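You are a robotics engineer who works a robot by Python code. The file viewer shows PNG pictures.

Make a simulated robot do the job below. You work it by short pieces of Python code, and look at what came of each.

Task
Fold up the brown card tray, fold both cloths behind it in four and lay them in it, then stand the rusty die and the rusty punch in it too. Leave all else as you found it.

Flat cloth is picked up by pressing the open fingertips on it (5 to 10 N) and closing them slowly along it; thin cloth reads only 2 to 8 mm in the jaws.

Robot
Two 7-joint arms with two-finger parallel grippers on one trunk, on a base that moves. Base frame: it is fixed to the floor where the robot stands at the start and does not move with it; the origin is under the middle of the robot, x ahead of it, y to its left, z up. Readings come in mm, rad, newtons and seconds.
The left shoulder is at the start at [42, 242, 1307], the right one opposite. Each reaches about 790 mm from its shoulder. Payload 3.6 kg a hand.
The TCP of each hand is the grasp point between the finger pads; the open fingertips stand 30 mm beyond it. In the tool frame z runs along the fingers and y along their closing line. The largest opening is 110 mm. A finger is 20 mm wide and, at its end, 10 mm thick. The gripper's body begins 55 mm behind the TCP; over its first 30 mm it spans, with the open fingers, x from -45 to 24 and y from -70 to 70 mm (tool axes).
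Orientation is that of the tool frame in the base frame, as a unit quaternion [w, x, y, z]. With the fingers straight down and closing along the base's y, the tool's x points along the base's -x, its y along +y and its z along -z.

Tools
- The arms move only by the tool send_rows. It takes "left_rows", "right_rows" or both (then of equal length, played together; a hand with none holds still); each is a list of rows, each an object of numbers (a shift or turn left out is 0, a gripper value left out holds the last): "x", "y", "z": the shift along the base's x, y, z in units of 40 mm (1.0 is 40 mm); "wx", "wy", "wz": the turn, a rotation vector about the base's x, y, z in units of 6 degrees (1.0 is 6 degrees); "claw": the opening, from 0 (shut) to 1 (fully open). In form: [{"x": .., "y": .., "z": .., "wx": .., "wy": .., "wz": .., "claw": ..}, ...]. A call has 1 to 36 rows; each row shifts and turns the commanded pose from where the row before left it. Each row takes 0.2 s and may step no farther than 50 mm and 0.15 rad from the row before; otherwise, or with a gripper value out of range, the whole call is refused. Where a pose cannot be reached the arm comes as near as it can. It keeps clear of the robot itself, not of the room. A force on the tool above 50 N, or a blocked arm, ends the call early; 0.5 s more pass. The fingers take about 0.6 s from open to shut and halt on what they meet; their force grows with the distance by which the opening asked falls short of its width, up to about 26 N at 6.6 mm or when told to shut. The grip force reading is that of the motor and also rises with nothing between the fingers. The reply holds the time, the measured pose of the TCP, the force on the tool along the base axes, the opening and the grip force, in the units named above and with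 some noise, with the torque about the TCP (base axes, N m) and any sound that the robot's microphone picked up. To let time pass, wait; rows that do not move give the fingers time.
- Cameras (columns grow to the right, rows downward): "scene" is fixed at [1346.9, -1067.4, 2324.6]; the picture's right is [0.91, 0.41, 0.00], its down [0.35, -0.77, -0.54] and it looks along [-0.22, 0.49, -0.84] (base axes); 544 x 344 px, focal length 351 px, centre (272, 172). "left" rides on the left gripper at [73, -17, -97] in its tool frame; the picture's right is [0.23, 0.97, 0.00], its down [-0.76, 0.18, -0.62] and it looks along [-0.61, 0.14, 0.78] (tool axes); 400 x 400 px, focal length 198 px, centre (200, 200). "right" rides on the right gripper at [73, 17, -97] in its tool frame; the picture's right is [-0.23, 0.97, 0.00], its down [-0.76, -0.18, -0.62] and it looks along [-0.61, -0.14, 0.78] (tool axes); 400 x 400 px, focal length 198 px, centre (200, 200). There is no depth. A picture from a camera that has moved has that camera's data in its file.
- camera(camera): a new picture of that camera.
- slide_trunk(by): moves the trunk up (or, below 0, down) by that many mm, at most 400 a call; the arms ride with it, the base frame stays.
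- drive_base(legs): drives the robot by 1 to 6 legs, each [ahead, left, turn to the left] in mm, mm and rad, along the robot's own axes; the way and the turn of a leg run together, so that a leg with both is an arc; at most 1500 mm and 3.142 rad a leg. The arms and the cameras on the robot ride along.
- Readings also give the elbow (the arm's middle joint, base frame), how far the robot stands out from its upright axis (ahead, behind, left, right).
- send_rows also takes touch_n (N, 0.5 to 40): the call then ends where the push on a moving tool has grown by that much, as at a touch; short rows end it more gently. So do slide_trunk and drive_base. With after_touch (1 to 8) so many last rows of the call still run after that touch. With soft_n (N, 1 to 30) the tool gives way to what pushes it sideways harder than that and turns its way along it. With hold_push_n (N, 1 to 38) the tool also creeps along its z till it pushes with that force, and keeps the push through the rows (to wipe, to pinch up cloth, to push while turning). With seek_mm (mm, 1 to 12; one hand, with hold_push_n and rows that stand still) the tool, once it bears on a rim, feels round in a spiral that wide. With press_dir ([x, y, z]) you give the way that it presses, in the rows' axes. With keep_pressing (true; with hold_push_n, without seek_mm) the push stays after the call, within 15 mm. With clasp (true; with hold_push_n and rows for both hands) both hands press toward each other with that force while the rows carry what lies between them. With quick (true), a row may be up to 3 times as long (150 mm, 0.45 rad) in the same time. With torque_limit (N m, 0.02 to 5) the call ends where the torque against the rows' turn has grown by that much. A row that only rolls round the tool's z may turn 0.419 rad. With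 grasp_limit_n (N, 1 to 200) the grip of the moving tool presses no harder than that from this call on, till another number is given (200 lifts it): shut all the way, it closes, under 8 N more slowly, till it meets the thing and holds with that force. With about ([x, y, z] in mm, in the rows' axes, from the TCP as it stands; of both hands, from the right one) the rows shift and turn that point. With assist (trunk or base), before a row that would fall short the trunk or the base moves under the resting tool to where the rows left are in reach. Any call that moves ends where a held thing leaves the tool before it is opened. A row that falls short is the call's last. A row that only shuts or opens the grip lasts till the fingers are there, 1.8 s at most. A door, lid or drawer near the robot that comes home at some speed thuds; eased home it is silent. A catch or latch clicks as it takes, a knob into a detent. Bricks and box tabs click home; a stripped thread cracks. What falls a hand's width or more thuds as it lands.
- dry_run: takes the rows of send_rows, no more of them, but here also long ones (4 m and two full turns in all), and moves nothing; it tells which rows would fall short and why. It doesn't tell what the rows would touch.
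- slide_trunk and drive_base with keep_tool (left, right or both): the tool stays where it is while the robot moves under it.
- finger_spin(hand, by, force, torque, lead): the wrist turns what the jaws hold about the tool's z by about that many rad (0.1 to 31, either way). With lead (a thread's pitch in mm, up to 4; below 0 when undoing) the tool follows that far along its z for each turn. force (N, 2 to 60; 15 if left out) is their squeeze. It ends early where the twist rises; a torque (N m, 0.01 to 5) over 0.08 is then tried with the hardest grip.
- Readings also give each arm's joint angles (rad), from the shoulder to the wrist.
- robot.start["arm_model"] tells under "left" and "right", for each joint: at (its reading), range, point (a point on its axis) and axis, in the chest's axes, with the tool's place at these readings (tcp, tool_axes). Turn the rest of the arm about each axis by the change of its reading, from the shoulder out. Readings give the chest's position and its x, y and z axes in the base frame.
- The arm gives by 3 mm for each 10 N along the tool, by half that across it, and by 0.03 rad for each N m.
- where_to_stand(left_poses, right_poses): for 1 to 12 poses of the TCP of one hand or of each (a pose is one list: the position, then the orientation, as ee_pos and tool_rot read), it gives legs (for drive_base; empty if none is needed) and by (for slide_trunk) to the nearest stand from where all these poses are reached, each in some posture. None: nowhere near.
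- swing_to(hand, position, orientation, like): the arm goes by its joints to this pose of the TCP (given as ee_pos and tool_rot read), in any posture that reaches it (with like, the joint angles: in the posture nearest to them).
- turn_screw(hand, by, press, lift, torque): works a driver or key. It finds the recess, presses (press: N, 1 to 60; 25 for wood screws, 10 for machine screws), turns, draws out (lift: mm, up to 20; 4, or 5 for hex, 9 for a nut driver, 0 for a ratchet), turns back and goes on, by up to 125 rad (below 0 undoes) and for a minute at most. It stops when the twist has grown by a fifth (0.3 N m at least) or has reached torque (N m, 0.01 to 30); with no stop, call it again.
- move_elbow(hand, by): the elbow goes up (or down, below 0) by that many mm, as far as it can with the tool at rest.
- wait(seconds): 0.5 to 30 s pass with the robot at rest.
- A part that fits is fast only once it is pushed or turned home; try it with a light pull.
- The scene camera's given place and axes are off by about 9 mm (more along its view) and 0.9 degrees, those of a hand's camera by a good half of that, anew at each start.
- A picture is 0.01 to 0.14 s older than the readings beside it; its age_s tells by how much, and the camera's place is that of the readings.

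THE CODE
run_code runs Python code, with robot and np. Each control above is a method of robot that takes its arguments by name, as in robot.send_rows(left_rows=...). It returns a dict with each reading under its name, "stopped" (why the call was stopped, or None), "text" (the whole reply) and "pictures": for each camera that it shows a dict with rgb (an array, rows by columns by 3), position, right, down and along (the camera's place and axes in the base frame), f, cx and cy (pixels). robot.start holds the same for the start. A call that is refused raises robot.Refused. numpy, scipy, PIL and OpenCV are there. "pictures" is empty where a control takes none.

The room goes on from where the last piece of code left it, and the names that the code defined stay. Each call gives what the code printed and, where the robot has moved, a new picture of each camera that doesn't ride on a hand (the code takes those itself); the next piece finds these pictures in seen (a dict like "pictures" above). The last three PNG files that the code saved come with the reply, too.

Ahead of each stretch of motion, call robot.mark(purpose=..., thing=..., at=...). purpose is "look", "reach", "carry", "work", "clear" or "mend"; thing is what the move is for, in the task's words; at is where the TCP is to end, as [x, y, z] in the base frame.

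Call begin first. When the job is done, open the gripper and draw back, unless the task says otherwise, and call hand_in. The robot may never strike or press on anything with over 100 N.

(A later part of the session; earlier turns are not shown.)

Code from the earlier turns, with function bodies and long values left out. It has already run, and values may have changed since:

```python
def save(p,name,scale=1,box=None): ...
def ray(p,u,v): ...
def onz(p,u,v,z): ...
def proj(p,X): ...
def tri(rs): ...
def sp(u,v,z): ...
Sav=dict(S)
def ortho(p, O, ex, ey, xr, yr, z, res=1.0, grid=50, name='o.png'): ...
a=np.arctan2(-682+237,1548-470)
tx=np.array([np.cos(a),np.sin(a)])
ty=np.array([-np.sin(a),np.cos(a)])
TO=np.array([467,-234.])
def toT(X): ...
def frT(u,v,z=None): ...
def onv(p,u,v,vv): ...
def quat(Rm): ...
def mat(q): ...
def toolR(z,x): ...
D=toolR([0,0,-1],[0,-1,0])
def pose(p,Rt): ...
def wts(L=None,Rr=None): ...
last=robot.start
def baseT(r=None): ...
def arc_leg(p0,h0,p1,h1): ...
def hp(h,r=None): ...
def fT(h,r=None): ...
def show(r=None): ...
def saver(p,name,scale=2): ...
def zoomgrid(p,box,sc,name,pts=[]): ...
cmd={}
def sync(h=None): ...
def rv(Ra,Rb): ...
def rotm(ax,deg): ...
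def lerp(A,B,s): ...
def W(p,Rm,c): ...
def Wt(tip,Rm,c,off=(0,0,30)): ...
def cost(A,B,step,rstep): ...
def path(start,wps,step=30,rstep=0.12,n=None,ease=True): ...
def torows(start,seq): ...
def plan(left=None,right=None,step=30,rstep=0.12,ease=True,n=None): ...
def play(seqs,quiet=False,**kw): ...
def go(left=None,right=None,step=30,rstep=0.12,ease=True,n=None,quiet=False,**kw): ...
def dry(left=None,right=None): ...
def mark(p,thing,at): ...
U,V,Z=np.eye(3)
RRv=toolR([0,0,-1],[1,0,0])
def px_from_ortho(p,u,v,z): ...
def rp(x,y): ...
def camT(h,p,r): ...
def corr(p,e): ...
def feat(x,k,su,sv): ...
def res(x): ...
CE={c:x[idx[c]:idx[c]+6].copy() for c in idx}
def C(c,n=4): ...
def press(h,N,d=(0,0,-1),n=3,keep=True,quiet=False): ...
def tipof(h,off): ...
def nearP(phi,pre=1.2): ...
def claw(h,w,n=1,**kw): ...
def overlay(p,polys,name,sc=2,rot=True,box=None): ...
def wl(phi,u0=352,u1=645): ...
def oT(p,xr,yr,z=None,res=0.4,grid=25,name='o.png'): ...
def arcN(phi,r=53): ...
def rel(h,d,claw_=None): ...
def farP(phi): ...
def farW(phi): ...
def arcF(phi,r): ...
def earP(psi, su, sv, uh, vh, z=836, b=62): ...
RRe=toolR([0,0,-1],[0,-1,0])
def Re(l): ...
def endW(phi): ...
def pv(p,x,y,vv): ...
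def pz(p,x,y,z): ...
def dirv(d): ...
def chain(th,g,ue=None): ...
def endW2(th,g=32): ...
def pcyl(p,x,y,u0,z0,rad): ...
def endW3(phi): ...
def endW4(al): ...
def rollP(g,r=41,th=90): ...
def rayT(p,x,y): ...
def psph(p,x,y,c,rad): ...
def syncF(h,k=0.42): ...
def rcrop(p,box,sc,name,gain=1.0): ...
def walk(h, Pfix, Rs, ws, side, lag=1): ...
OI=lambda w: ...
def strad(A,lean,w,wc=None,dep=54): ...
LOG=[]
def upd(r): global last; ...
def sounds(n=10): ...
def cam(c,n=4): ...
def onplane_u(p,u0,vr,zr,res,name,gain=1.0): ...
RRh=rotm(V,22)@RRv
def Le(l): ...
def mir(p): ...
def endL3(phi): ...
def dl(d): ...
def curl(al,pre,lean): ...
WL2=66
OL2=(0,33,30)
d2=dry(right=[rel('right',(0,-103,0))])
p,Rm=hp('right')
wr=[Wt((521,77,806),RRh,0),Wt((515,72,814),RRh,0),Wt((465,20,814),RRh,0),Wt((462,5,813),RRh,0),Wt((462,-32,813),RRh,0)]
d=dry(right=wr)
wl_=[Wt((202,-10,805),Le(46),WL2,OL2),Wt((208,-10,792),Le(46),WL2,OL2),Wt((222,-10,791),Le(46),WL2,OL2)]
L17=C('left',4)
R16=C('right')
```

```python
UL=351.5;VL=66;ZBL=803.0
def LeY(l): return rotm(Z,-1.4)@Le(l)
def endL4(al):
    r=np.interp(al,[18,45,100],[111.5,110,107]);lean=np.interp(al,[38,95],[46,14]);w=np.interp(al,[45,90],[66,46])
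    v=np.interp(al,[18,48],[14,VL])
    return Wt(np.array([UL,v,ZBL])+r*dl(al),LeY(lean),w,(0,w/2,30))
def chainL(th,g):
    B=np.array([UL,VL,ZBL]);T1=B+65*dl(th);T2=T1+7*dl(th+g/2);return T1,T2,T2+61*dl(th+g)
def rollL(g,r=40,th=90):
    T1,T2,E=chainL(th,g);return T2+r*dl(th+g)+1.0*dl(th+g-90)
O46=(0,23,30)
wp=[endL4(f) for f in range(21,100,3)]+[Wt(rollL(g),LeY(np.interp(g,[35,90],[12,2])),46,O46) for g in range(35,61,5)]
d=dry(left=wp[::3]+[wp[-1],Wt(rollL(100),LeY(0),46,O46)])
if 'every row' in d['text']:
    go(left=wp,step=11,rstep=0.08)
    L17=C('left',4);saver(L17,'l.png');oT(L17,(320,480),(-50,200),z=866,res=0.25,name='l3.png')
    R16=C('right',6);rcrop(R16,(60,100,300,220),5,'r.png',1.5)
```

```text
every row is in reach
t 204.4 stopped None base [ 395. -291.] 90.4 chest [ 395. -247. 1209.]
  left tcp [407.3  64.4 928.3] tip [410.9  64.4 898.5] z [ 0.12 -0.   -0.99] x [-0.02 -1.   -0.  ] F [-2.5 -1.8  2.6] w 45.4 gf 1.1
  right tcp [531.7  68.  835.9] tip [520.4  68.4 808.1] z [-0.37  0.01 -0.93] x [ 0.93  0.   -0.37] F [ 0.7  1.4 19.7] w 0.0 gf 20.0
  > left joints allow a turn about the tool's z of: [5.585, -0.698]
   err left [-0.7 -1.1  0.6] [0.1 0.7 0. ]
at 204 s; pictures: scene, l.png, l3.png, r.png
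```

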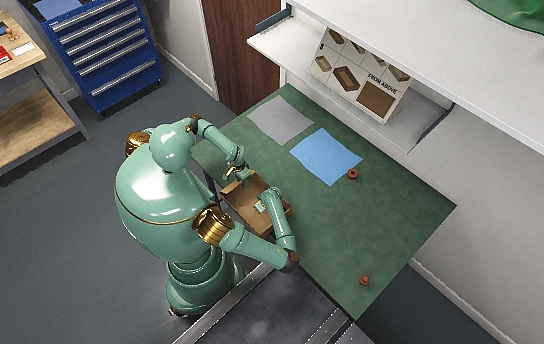

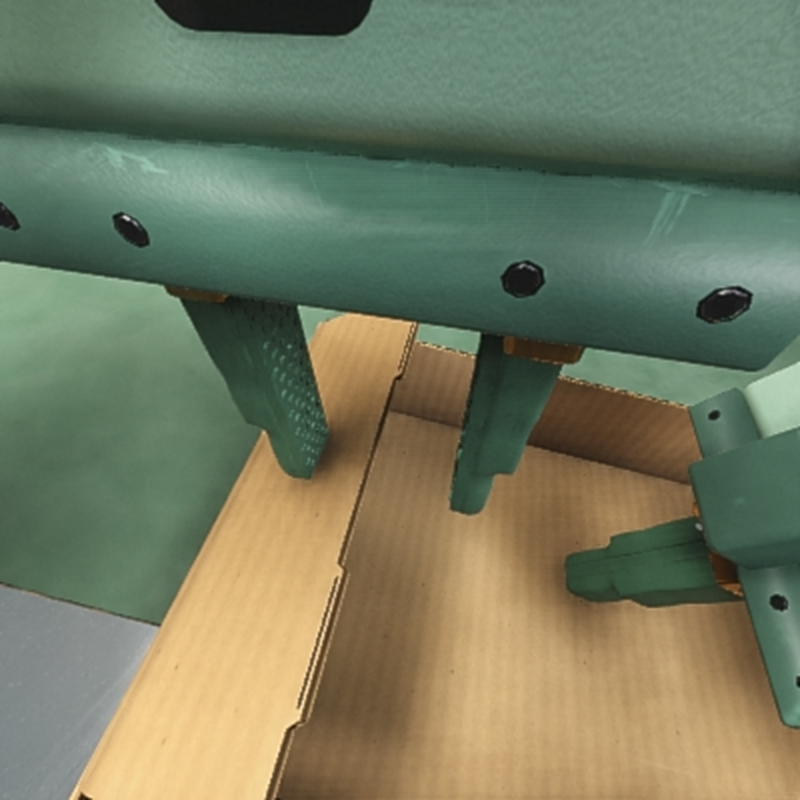

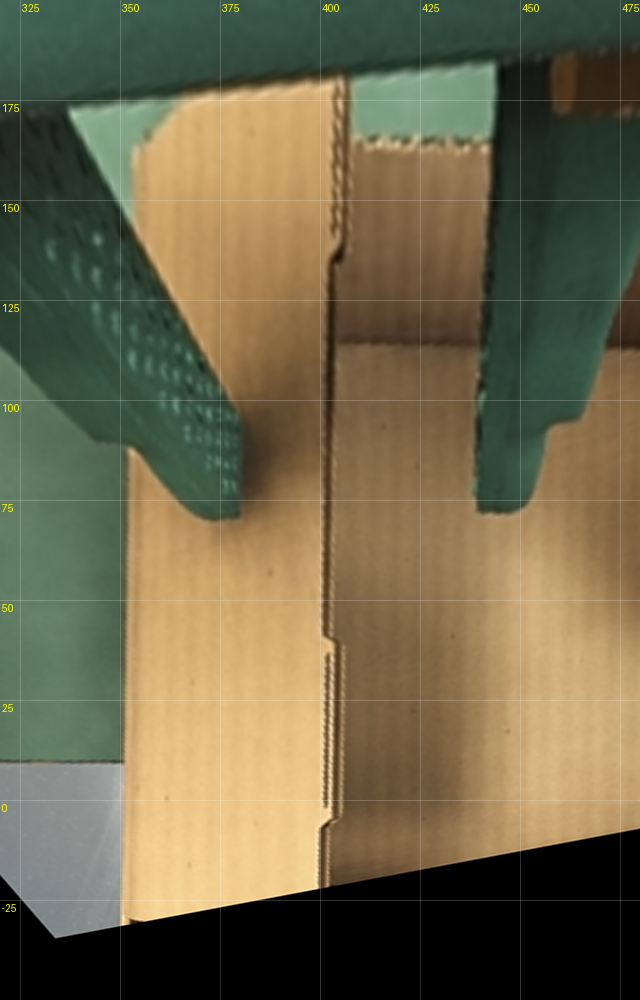

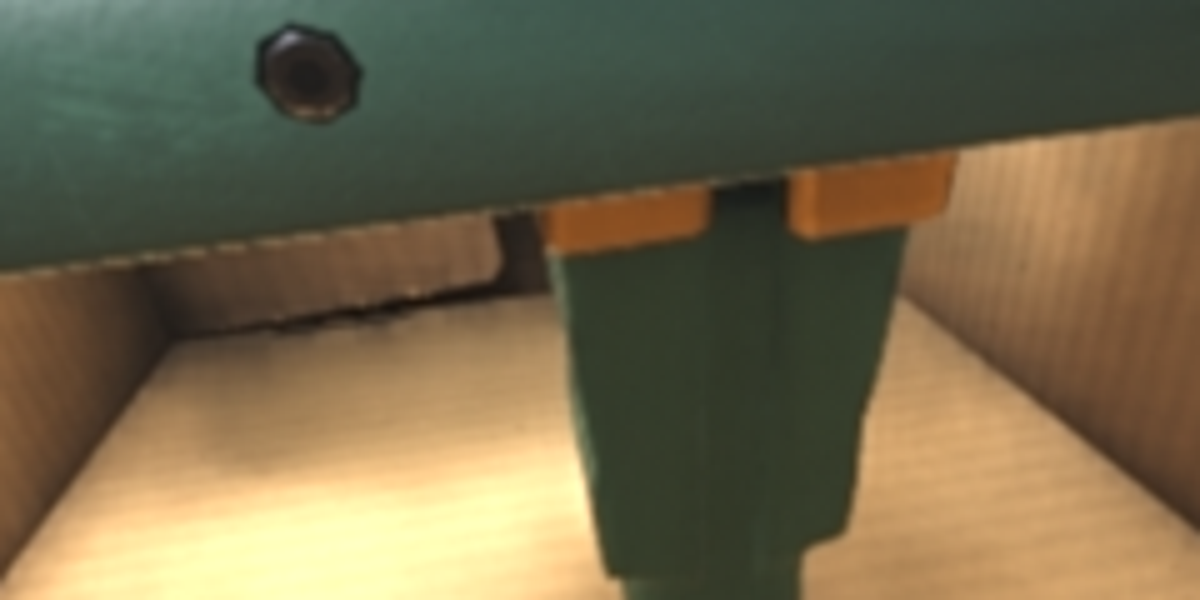

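```python
wp=[Wt(rollL(g,39.5)-np.array([0,0,1.0]),LeY(np.interp(g,[35,90],[12,0])),46,O46) for g in range(65,101,5)]
go(left=wp,step=7,rstep=0.08)
print(tipof('left',O46))
L17=C('left',4);saver(L17,'l.png');oT(L17,(320,480),(-50,200),z=866,res=0.25,name='l3.png')
R16=C('right',6);rcrop(R16,(60,100,300,220),5,'r.png',1.5)
```

```text
t 206.1 stopped None base [ 395. -291.] 90.4 chest [ 396. -247. 1209.]
  left tcp [420.3  64.3 896.8] tip [420.1  64.5 866.8] z [-0.01  0.01 -1.  ] x [-0.03 -1.   -0.01] F [ 1.9 -1.2  4.4] w 44.6 gf 0.1
  right tcp [531.7  67.9 835.9] tip [520.5  68.3 808.1] z [-0.37  0.01 -0.93] x [ 0.93  0.   -0.37] F [ 0.9  1.3 19.7] w 0.0 gf 20.4
  > left joints allow a turn about the tool's z of: [5.585, -0.698]
   err left [ 1.3 -1.1  1.2] [ 0.4  0.3 -0.2]
[397.09817266  65.13128267 866.93020062]
at 206 s; pictures: scene, l.png, l3.png, r.png
```

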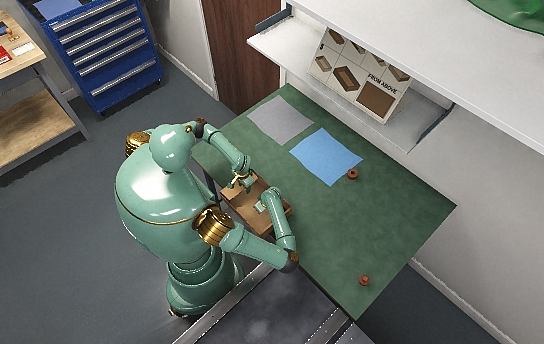

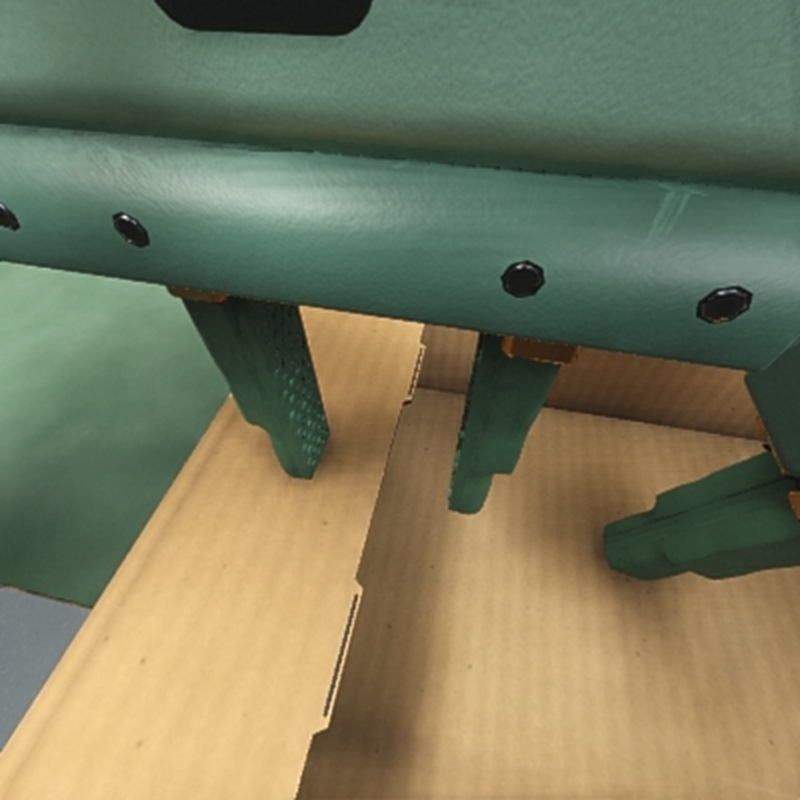

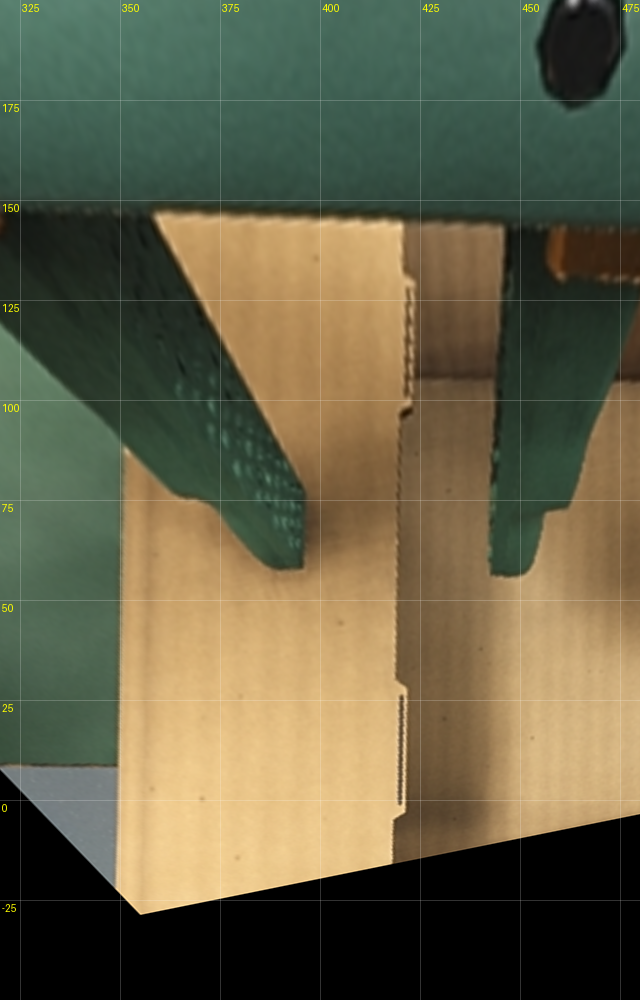

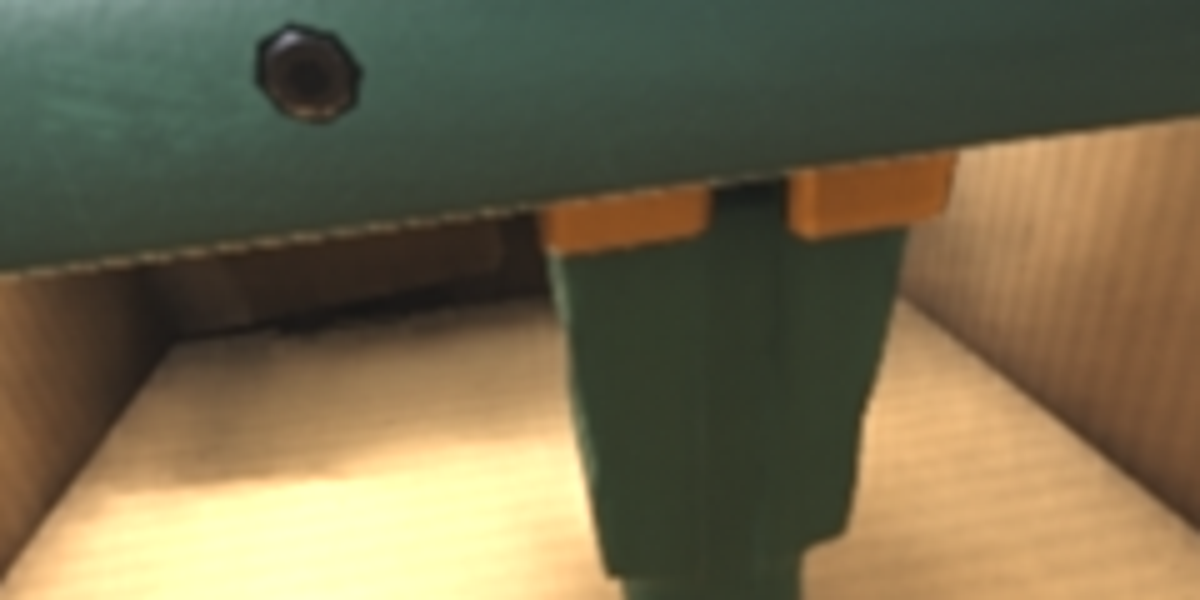

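```python
mark('work','brown card tray left inner wall',(356,65,838))
c=cmd['left'];Pc=c[0]+c[1]@np.array(O46);P1=Pc+np.array([0,0,-2.5]);print(Pc)
R0=LeY(0)
ws=list(np.linspace(46,3,8)[1:])
play({'left':walk('left',[P1]*7,[R0]*7,ws,+1)})
c=cmd['left'];Pin=c[0]+c[1]@np.array([0,-1.5,30])+np.array([0,0,0.3])
go(left=[Wt(Pin,LeY(-13),3,(0,-1.5,30))],rstep=0.07,quiet=True)
ws=list(np.linspace(3,66,10)[1:])
play({'left':walk('left',[Pin]*9,[LeY(-13)]*9,ws,-1)})
print(tipof('left',(0,-33,30)),tipof('left',(0,33,30)))
L17=C('left',4);saver(L17,'l.png');oT(L17,(300,460),(-50,200),z=867,res=0.25,name='l3.png')
```

```text
[395.93586552  66.         865.625218  ]
t 208.6 stopped None base [ 395. -291.] 90.4 chest [ 395. -247. 1209.]
  left tcp [397.4  65.1 893.8] tip [397.5  65.2 863.8] z [ 0.  0. -1.] x [-0.03 -1.   -0.  ] F [-0.   0.3  3.6] w 2.7 gf 0.1
  right tcp [531.7  68.  835.9] tip [520.4  68.3 808.1] z [-0.37  0.01 -0.93] x [ 0.93  0.   -0.37] F [ 1.3  1.2 19.9] w 0.0 gf 20.4
  > left joints allow a turn about the tool's z of: [5.585, -0.698]
   err left [ 0.  -0.9  0.7] [ 0.3 -0.  -0.3]
t 212.1 stopped None base [ 395. -291.] 90.4 chest [ 396. -247. 1208.]
  left tcp [373.9  65.7 900. ] tip [367.2  66.1 870.8] z [-0.22  0.01 -0.97] x [-0.03 -1.   -0.  ] F [ 0.8 -0.5  1.5] w 66.7 gf 0.2
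  right tcp [531.7  68.  835.9] tip [520.4  68.3 808.1] z [-0.37  0.01 -0.93] x [ 0.93  0.   -0.37] F [ 1.1  1.  20. ] w 0.0 gf 20.4
  > left joints allow a turn about the tool's z of: [5.76, -0.698]
   err left [ 0.4 -0.8 -0.1] [ 0.2 -0.  -0.3]
[399.30192696  65.10112276 863.34614969] [335.0215626   67.00927044 878.19181337]
at 212 s; pictures: scene, l.png, l3.png
```

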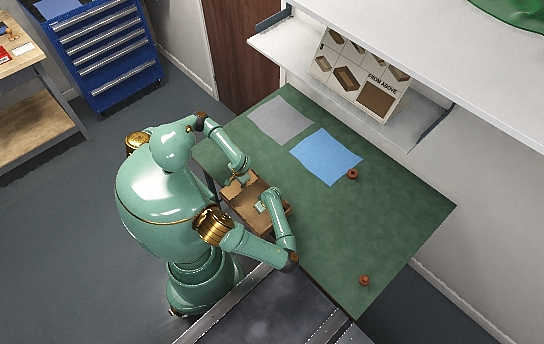

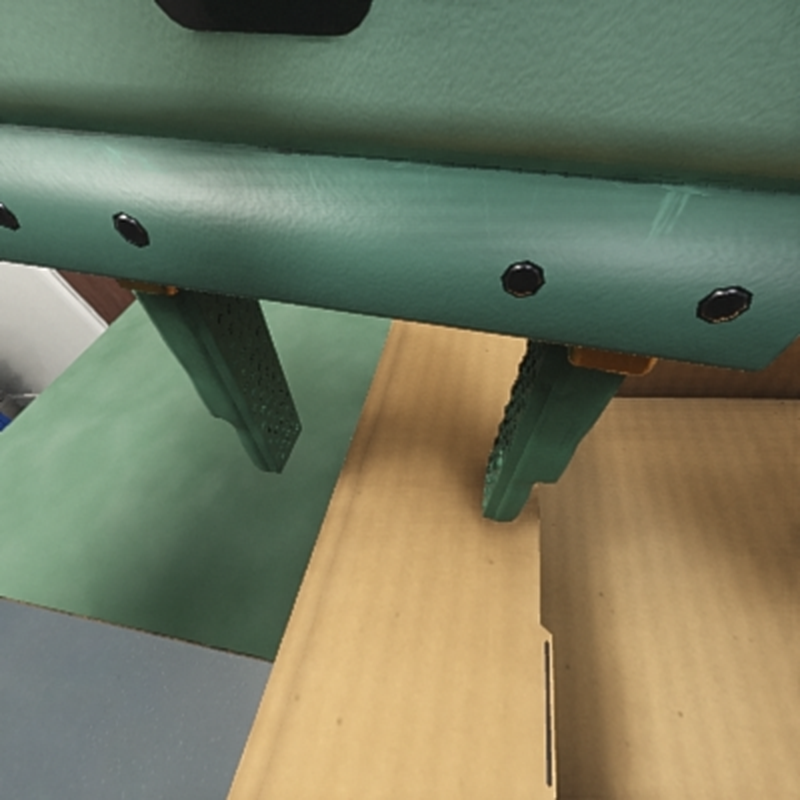

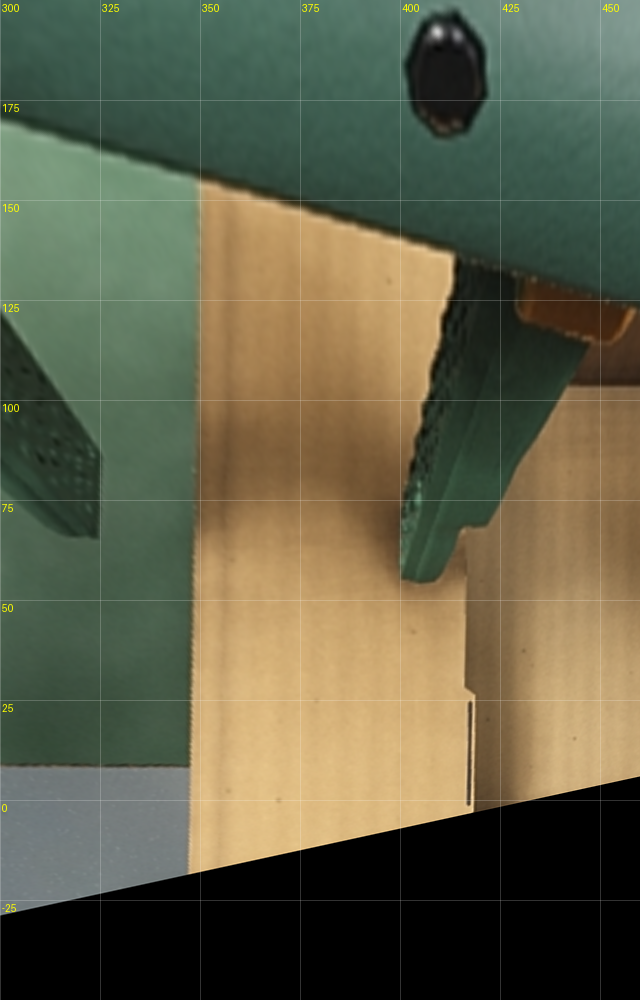

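```python
AL=np.array([349.8,66,865.0]);T2L=np.array([358,66,868.0])
def stradL(B,l,gap=0.):
    Rm=LeY(-l);n=-Rm[:,1];w=float((B-AL)@n+gap)
    return B,Rm,w
spec=[(12,42,8,12),(17,42.5,3,8),(23,43,1,3),(30,44,1,0.5),(38,46,2,0),(46,49,3,0),(54,53,5,0),(61,57,7,0),(67,61,8,0),(69,63,8,0)]
Bs=[];Rs=[];ws=[]
for b,rr,l,gap in spec:
    B=T2L+rr*np.array([np.cos(np.radians(b)),0,-np.sin(np.radians(b))]);B,Rm,w=stradL(B,l,gap);Bs.append(B);Rs.append(Rm);ws.append(w)
print(np.round(Bs,1),np.round(ws,1))
play({'left':walk('left',Bs,Rs,ws,-1)})
print(tipof('left',(0,-last['left_gripper_width']/2,30)))
L17=C('left',4);saver(L17,'l.png')
R16=C('right',8);rcrop(R16,(60,100,300,220),5,'r.png',1.5)
sounds(20)
```

```text
[[399.1  66.  859.3]
 [398.6  66.  855.6]
 [397.6  66.  851.2]
 [396.1  66.  846. ]
 [394.2  66.  839.7]
 [392.   66.  832.8]
 [389.2  66.  825.1]
 [385.6  66.  818.1]
 [381.8  66.  811.8]
 [380.6  66.  809.2]] [61.6 57.3 51.  47.1 45.3 43.9 42.7 41.3 39.1 38.2]
t 214.8 stopped None base [ 395. -291.] 90.4 chest [ 396. -246. 1208.]
  left tcp [366.6  65.9 842.3] tip [362.6  66.  812.6] z [-0.13  0.01 -0.99] x [-0.03 -1.   -0.  ] F [ 1.3 -0.1  2.6] w 38.2 gf 1.0
  right tcp [531.7  68.  835.9] tip [520.4  68.3 808.1] z [-0.37  0.01 -0.93] x [ 0.93  0.   -0.37] F [ 1.1  1.4 19.6] w 0.0 gf 20.3
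  > left joints allow a turn about the tool's z of: [5.411, -0.698]
   err left [ 0.8 -0.5  0.7] [ 0.1 -0.3 -0.1]
[381.4900682   65.545045   810.00285368]
at 215 s; pictures: scene, l.png, r.png
```

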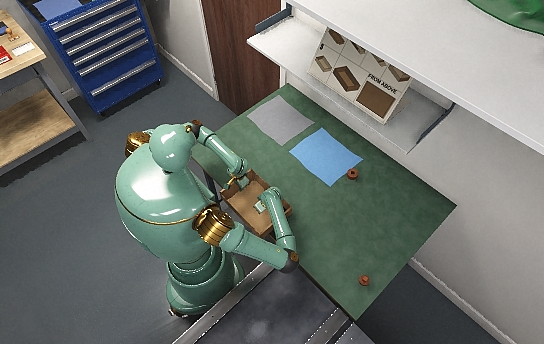

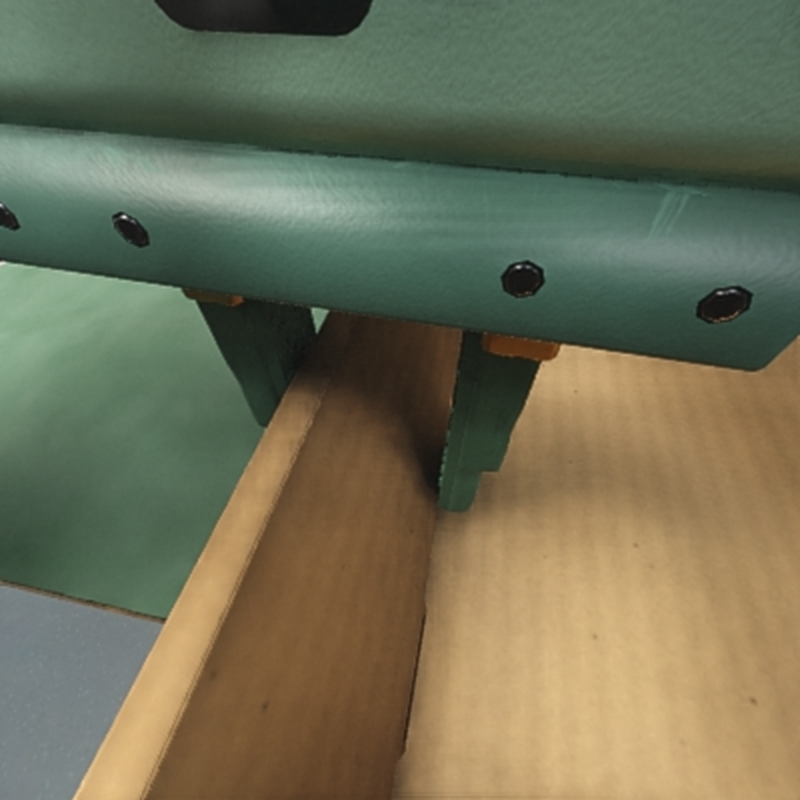

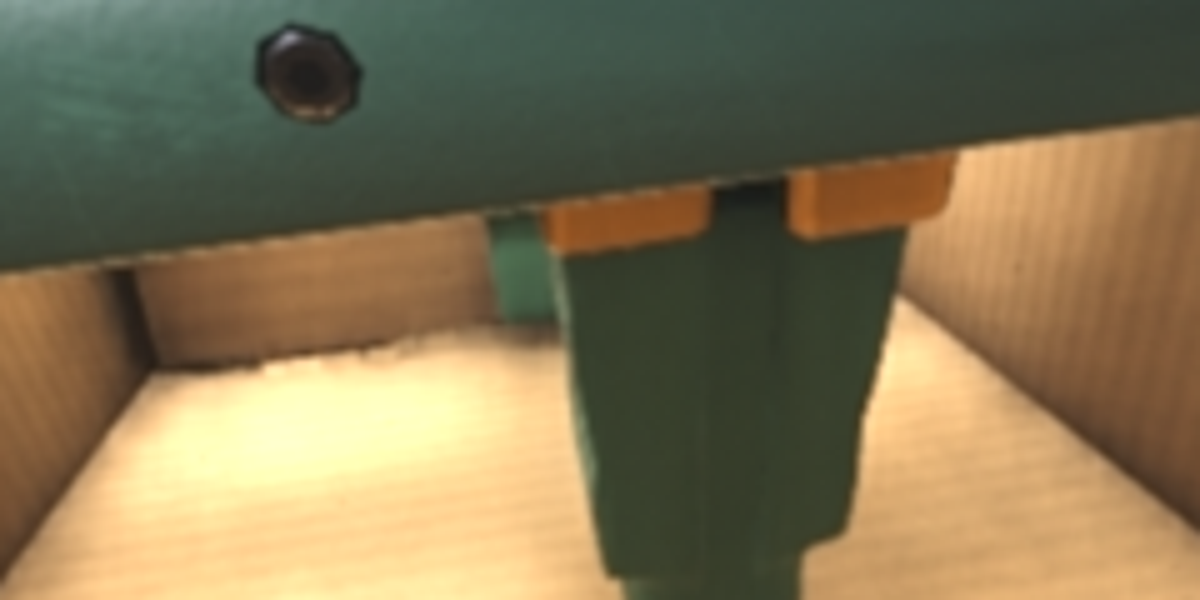

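```python
def stL(A,lean,w,wc=None,dep=53):
    q=Wt(A,LeY(lean),w,(0,w/2,30-dep));return (q[0],q[1],float(w if wc is None else wc))
A=np.array([349.8,66,863.5]);dep=52
sq=[stL(A,-8,35,31,dep),stL(A,-7,30,22,dep),stL(A,-5.5,25,15,dep),stL(A,-4,20,8,dep),stL(A,-2.5,15,0,dep),stL(A,-1,11,0,dep),stL(A,0,9,0,dep),stL(A,0,9,0,dep)]
play({'left':sq});print(last['text'])
L17=C('left',8);saver(L17,'l.png')
R16=C('right',8);rcrop(R16,(60,100,300,220),5,'r.png',1.5)
sounds(20)
```

```text
t 216.5 stopped None base [ 395. -291.] 90.3 chest [ 396. -246. 1208.]
  left tcp [354.5  66.3 843.1] tip [354.6  66.6 813.1] z [ 0.    0.01 -1.  ] x [-0.02 -1.   -0.01] F [0.2 2.8 4.4] w 8.7 gf 25.8
  right tcp [531.7  68.  835.9] tip [520.4  68.3 808.1] z [-0.37  0.01 -0.93] x [ 0.93  0.   -0.37] F [ 1.1  1.1 20. ] w 0.0 gf 20.4
  > left joints allow a turn about the tool's z of: [5.061, -0.873]
   err left [0.2 0.4 1.6] [ 0.5 -0.1  0.2]
t: 216.5
left_ee_pos: [820.0, -308.0, 843.1]
left_tool_rot: [0.004, -0.547, 0.837, 0.002]
left_force: [1.3, 2.5, 4.4]
left_moment: [0.12, 0.01, 0.27]
left_gripper_width: 8.7
left_grasp_force: 25.8
left_joint angles: [1.1, 0.365, -1.499, 1.911, 1.634, -1.972, 2.131]
left_elbow: [539.1, -240.0, 1037.0]
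right_ee_pos: [984.4, -374.0, 835.9]
right_tool_rot: [-0.042, 0.963, -0.19, -0.186]
right_force: [1.4, 0.6, 20.0]
right_still pressing with: 20
right_moment: [-0.07, 0.03, 0.04]
right_gripper_width: 0.0
right_grasp_force: 20.4
right_joint angles: [0.719, 0.833, -1.094, 2.094, 1.492, -1.487, -0.066]
right_elbow: [1220.2, -636.0, 1023.0]
left joints allow a turn about the tool's z of: [5.061, -0.873]
trunk travel left (down, up): [-321.0, 442.0]
robot x, y, heading: [721.0, -653.5, 1.184]
stands out: [420.0, 310.0, 380.0, 530.0]
chest position: [738.7, -612.6, 1208.1]
chest axes: [[0.3724, 0.9191, -0.1286], [-0.9268, 0.3755, -0.0001], [0.0482, 0.1193, 0.9917]]
at 217 s; pictures: scene, l.png, r.png
```

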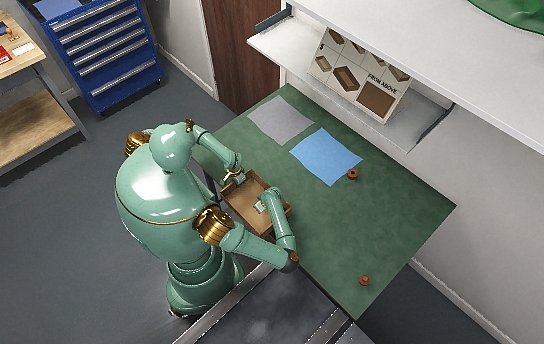

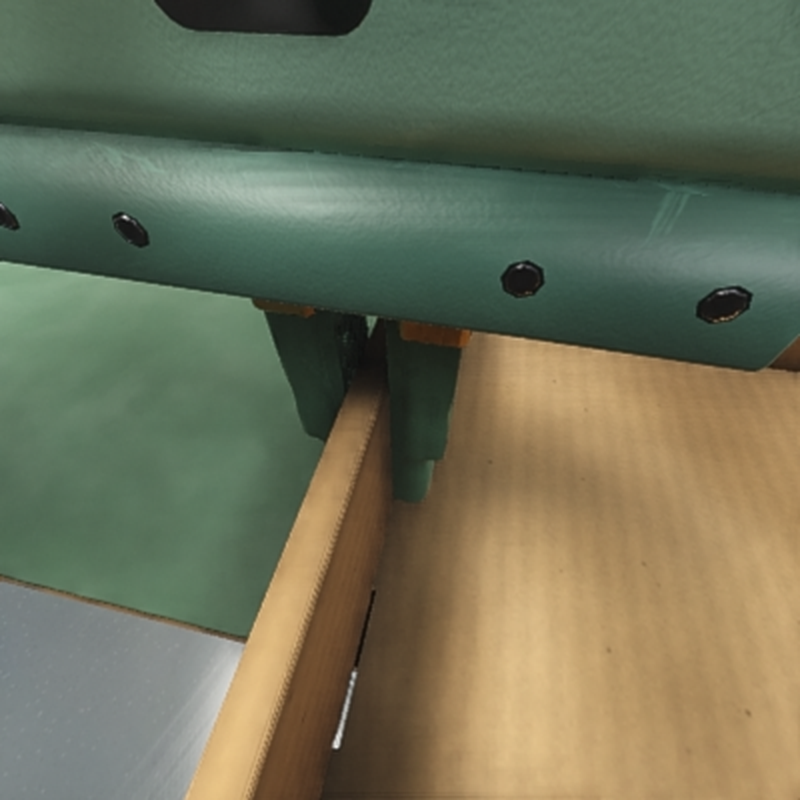

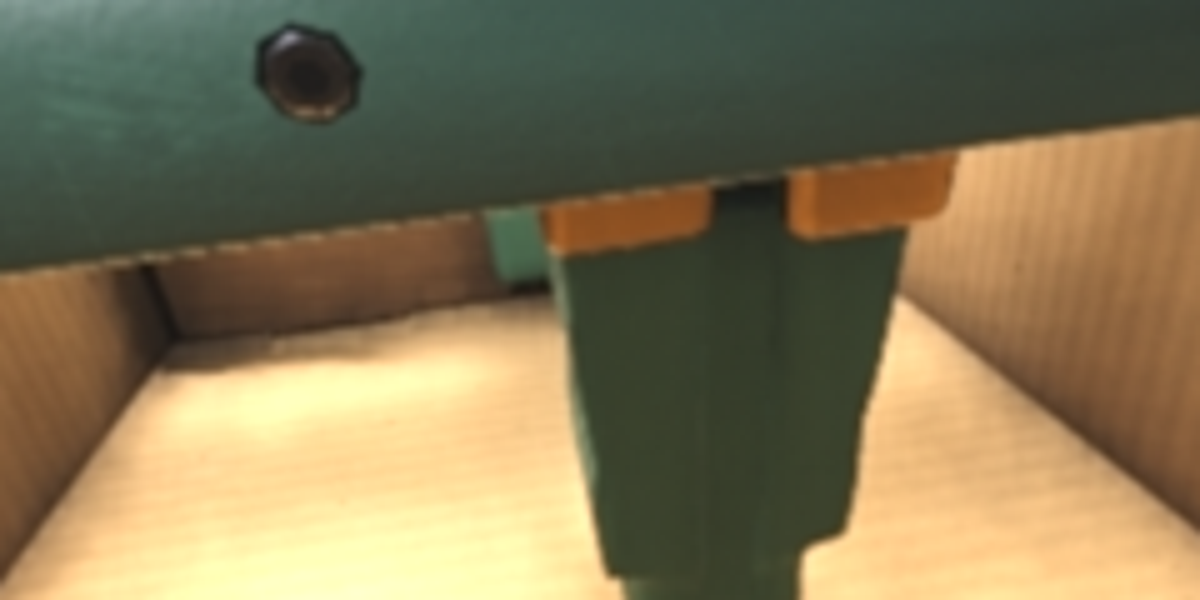

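```python
for k in range(3):
    go(left=[rel('left',(0,0,-4.5))],step=1.5,ease=False,quiet=True)
    print(hp('left')[0].round(1),fT('left').round(1),last['left_gripper_width'],last['stopped'])
    if fT('left')[2]>33 or last['stopped']: break
sounds(10)
L18=C('left',8);rcrop(L18,(120,260,240,400),6,'l.png');rcrop(L17,(120,260,240,400),6,'l2.png')
R16=C('right',8);rcrop(R16,(60,100,300,220),5,'r.png',1.5)
print(last['text'])
```

```text
[354.5  66.3 843.1] [-1.6  1.5 16.7] 8.7 None
[354.6  66.2 842.4] [-3.3  0.9 25.1] 9.1 None
[354.5  66.3 841.4] [-3.7 -1.6 35.6] 9.3 None
SOUND t: 219.1 heard: click, click
t: 219.1
left_ee_pos: [820.0, -308.0, 841.4]
left_tool_rot: [0.005, -0.546, 0.838, 0.003]
left_force: [-4.0, -0.1, 35.6]
left_moment: [0.09, 0.15, 0.24]
left_gripper_width: 9.3
left_grasp_force: 25.9
left_joint angles: [1.094, 0.361, -1.497, 1.901, 1.625, -1.965, 2.119]
left_elbow: [539.2, -240.1, 1036.1]
right_ee_pos: [984.3, -374.2, 835.9]
right_tool_rot: [-0.044, 0.963, -0.19, -0.186]
right_force: [2.5, 2.7, 18.9]
right_still pressing with: 20
right_moment: [0.03, 0.0, 0.02]
right_gripper_width: 0.0
right_grasp_force: 20.7
right_joint angles: [0.719, 0.833, -1.094, 2.091, 1.487, -1.485, -0.07]
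right_elbow: [1220.1, -635.9, 1021.8]
left joints allow a turn about the tool's z of: [5.061, -0.873]
trunk travel left (down, up): [-321.0, 442.0]
robot x, y, heading: [721.0, -653.5, 1.186]
stands out: [420.0, 310.0, 380.0, 530.0]
chest position: [737.9, -614.2, 1208.1]
chest axes: [[0.3722, 0.9194, -0.1269], [-0.9269, 0.3752, -0.0004], [0.0473, 0.1177, 0.9919]]
heard: click, click
at 219 s; pictures: scene, l.png, l2.png, r.png
```

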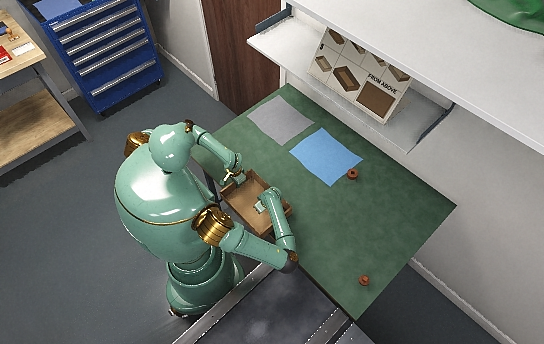

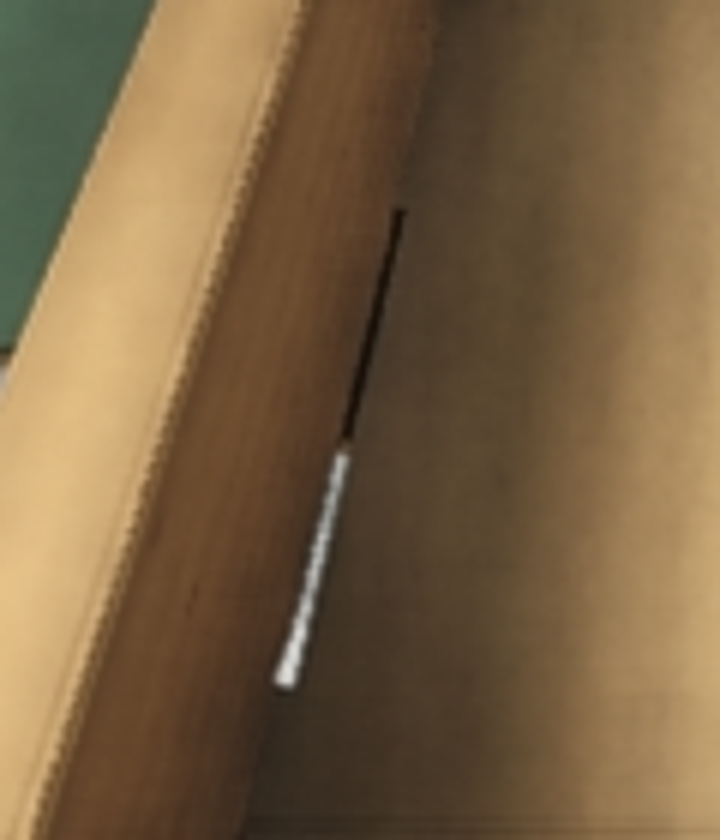

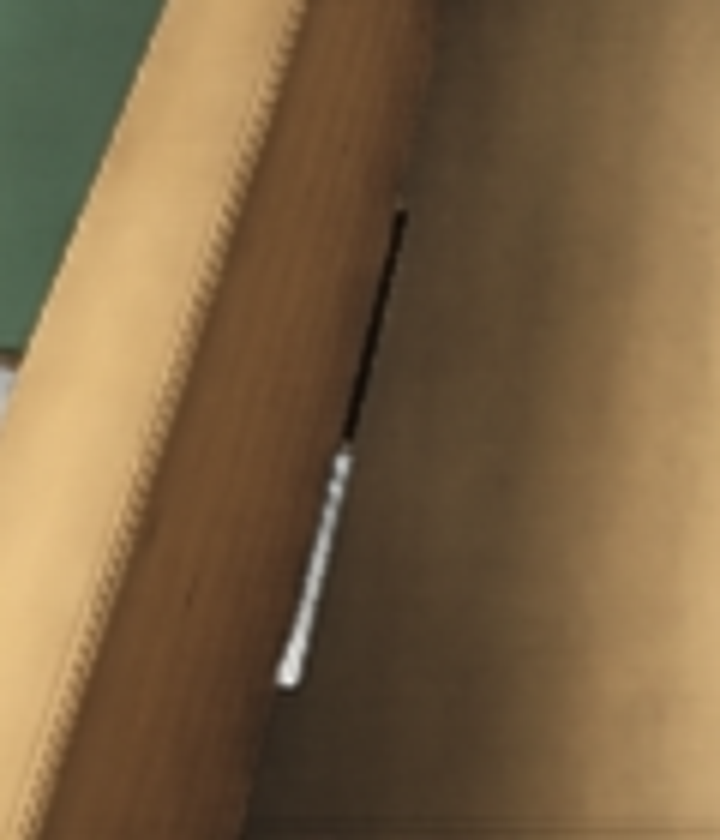

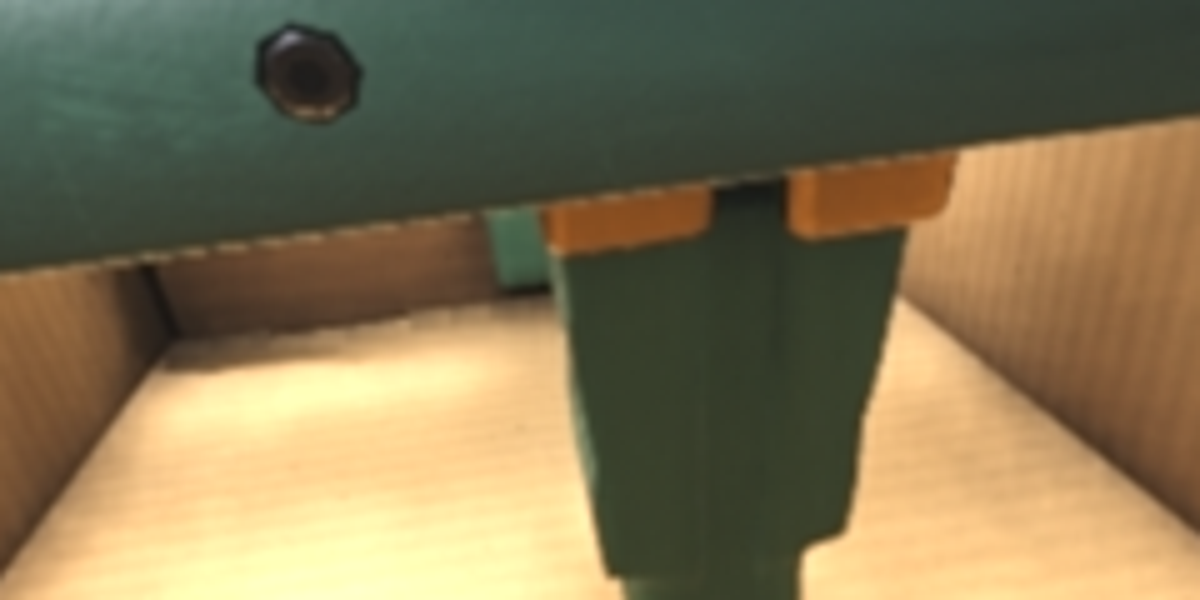

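```python
syncF('right')
RY=rotm(Z,-1.4)@RRe
mark('reach','brown card tray right inner wall',Wt((642.6,50,813),RY,30)[0])
wr=[Wt((520,68,822),RRh,0),Wt((530,66,860),RRh,0),Wt((580,58,888),rotm(Z,-40)@rotm(V,10)@RRv,15),Wt((642.5,50,888),RY,30)]
go(right=wr,left=[rel('left',(0.8,0,13))],step=25)
R16=C('right',4);saver(R16,'r.png');oT(R16,(560,720),(-40,160),z=867,res=0.25,name='r3.png')
```

```text
t 223.1 stopped None base [ 395. -291.] 90.4 chest [ 396. -245. 1208.]
  left tcp [354.4  65.7 840.9] tip [354.5  66.  810.9] z [ 0.    0.01 -1.  ] x [-0.03 -1.   -0.01] F [-0.2  0.5  1. ] w 9.1 gf 25.9
  right tcp [643.1  51.9 918. ] tip [642.9  52.  888. ] z [-0.01  0.   -1.  ] x [-0.03 -1.   -0.  ] F [ 0.1 -0.3  0.1] w 29.1 gf 0.0
  > left joints allow a turn about the tool's z of: [5.061, -0.873]
  > right joints allow a turn about the tool's z of: [1.222, -4.887]
   err left [-0.7 -0.2 -0.1] [ 0.5 -0.1 -0.2]
   err right [0.6 1.9 0. ] [ 0.1  0.5 -0.3]
at 223 s; pictures: scene, r.png, r3.png
```

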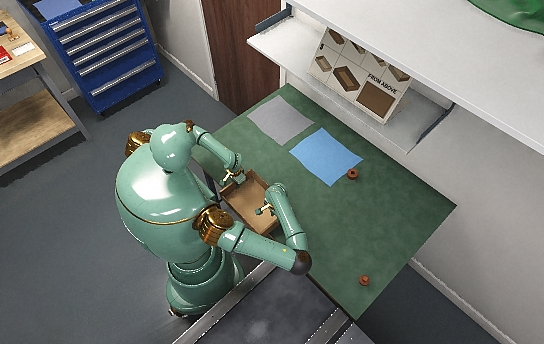

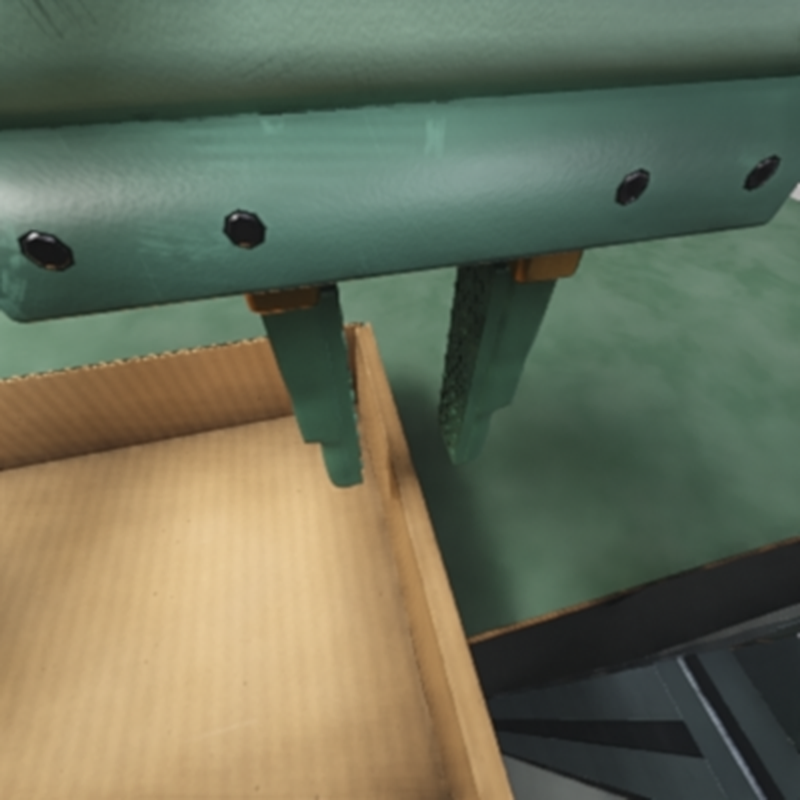

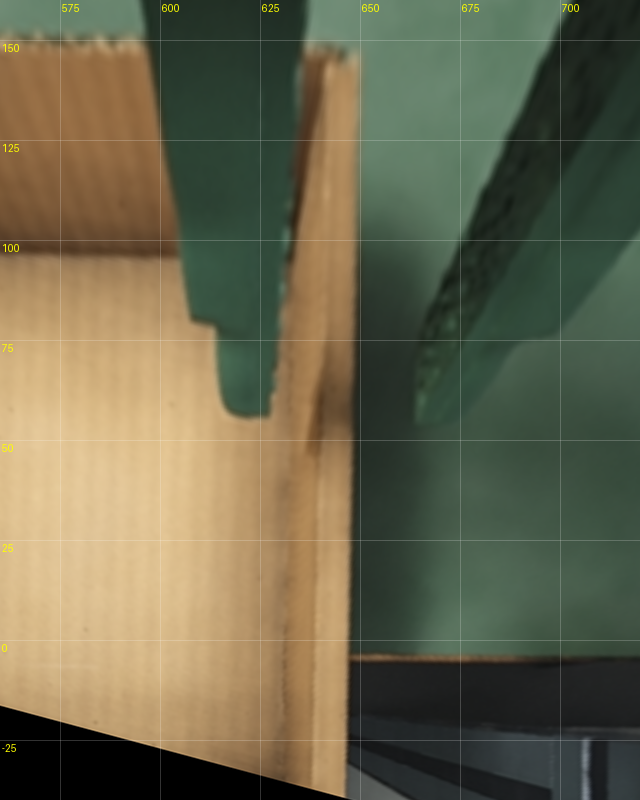

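```python
sync('right');cmd['right']=(cmd['right'][0],cmd['right'][1],30.)
mark('work','brown card tray right inner wall',Wt((643.5,50,811),RY,0)[0])
q=Wt((643.3,50,814),RY,24)
go(right=[q],step=20,quiet=True)
play({'right':[(q[0],q[1],12.),(q[0],q[1],0.),(q[0],q[1],0.)]})
n0=len(LOG)
for dz in (9,4,3):
    go(right=[rel('right',(0,0,-dz))],step=2,ease=False,quiet=True)
    print(hp('right')[0].round(1),fT('right').round(1),last['right_gripper_width'],last['stopped'])
    if fT('right')[2]>38 or last['stopped'] or ''.join(LOG[n0:]).count('click')>=2: break
sounds(8)
```

```text
t 226.0 stopped None base [ 395. -291.] 90.4 chest [ 396. -245. 1208.]
  left tcp [354.6  66.3 840.9] tip [354.6  66.5 810.9] z [ 0.    0.01 -1.  ] x [-0.03 -1.   -0.01] F [-0.3  0.4  0.9] w 8.9 gf 26.1
  right tcp [643.4  49.7 843.7] tip [643.2  49.5 813.7] z [-0.01 -0.01 -1.  ] x [-0.02 -1.    0.01] F [ 0.8 -1.1  0. ] w 8.7 gf 25.9
  > right joints allow a turn about the tool's z of: [1.222, -4.712]
   err right [ 0.1 -0.3 -0.3] [-0.3  0.4  0.2]
[643.2  49.4 843.2] [ 2.9 -4.3 23.9] 8.7 None
[643.2  49.4 842.1] [ 3.2 -5.6 31.8] 9.1 None
SOUND t: 227.8 heard: click, click
at 228 s; pictures: scene
```

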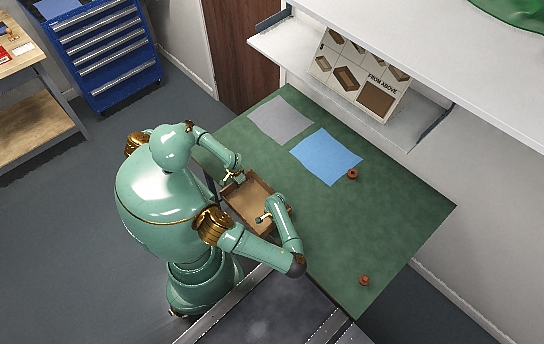

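```python
Sc=corr(Sav,CE['scene'])
def mid(x,y):
    o,d=ray(Sc,x/3,y/3);return (o+d*(0-o[1])/d[1]).round(0)
for nm,q in [('chest ridge',(440,85)),('chest r2',(462,130)),('chest r3',(470,185)),('badge',(443,226)),('belly',(425,270)),('waist',(432,300)),('cone1',(455,320)),('cone2',(485,350)),('cone3',(515,410)),('base',(550,500))]:
    print(nm,mid(*q))
save(Sav,'s.png',6,(50,0,220,200))
ortho(Sc,TO,tx,ty,(-20,780),(330,780),801.5,0.7,50,'o.png')
def wts(L=None,Rr=None):
    kw={}
    if L: kw['left_poses']=L
    if Rr: kw['right_poses']=Rr
    r=robot.where_to_stand(**kw)
    legs=r.get('legs');by=r.get('by')
    if legs is None: return None
    x,y,h=last['robot x, y, heading']
    for a_,l_,t_ in legs:
        n=50
        for i in range(n):
            hh=h+t_*(i+.5)/n
            x+=(a_*np.cos(hh)-l_*np.sin(hh))/n;y+=(a_*np.sin(hh)+l_*np.cos(hh))/n
        h+=t_
    return legs,by,toT([x,y]).round(0),round(np.degrees(h-a),1)
for v in (420,480,540,600,650):
    print(v,wts([pose((400,v,832),D)],[pose((655,v,832),D)]))
Dt=rotm(U,40)@D
for v in (420,500,560,640):
    print('tilt',v,wts([pose((400,v-19,828),Dt)],[pose((655,v-19,828),Dt)]))
```

```text
chest ridge [ 250.    0. 1347.]
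chest r2 [ 264.    0. 1272.]
chest r3 [ 242.    0. 1158.]
badge [ 144.    0. 1035.]
belly [ 53.   0. 894.]
waist [ 37.   0. 808.]
cone1 [ 78.   0. 769.]
cone2 [129.   0. 703.]
cone3 [149.   0. 518.]
base [152.   0. 168.]
420 ([[150.0, -75.0, 0.0]], 0.0, array([ 469., -140.]), np.float64(90.3))
480 None
540 None
600 None
650 None
tilt 420 ([], -300.0, array([ 395., -291.]), np.float64(90.3))
tilt 500 ([], -300.0, array([ 395., -291.]), np.float64(90.3))
tilt 560 None
tilt 640 None
at 228 s; pictures: scene, s.png, o.png
```

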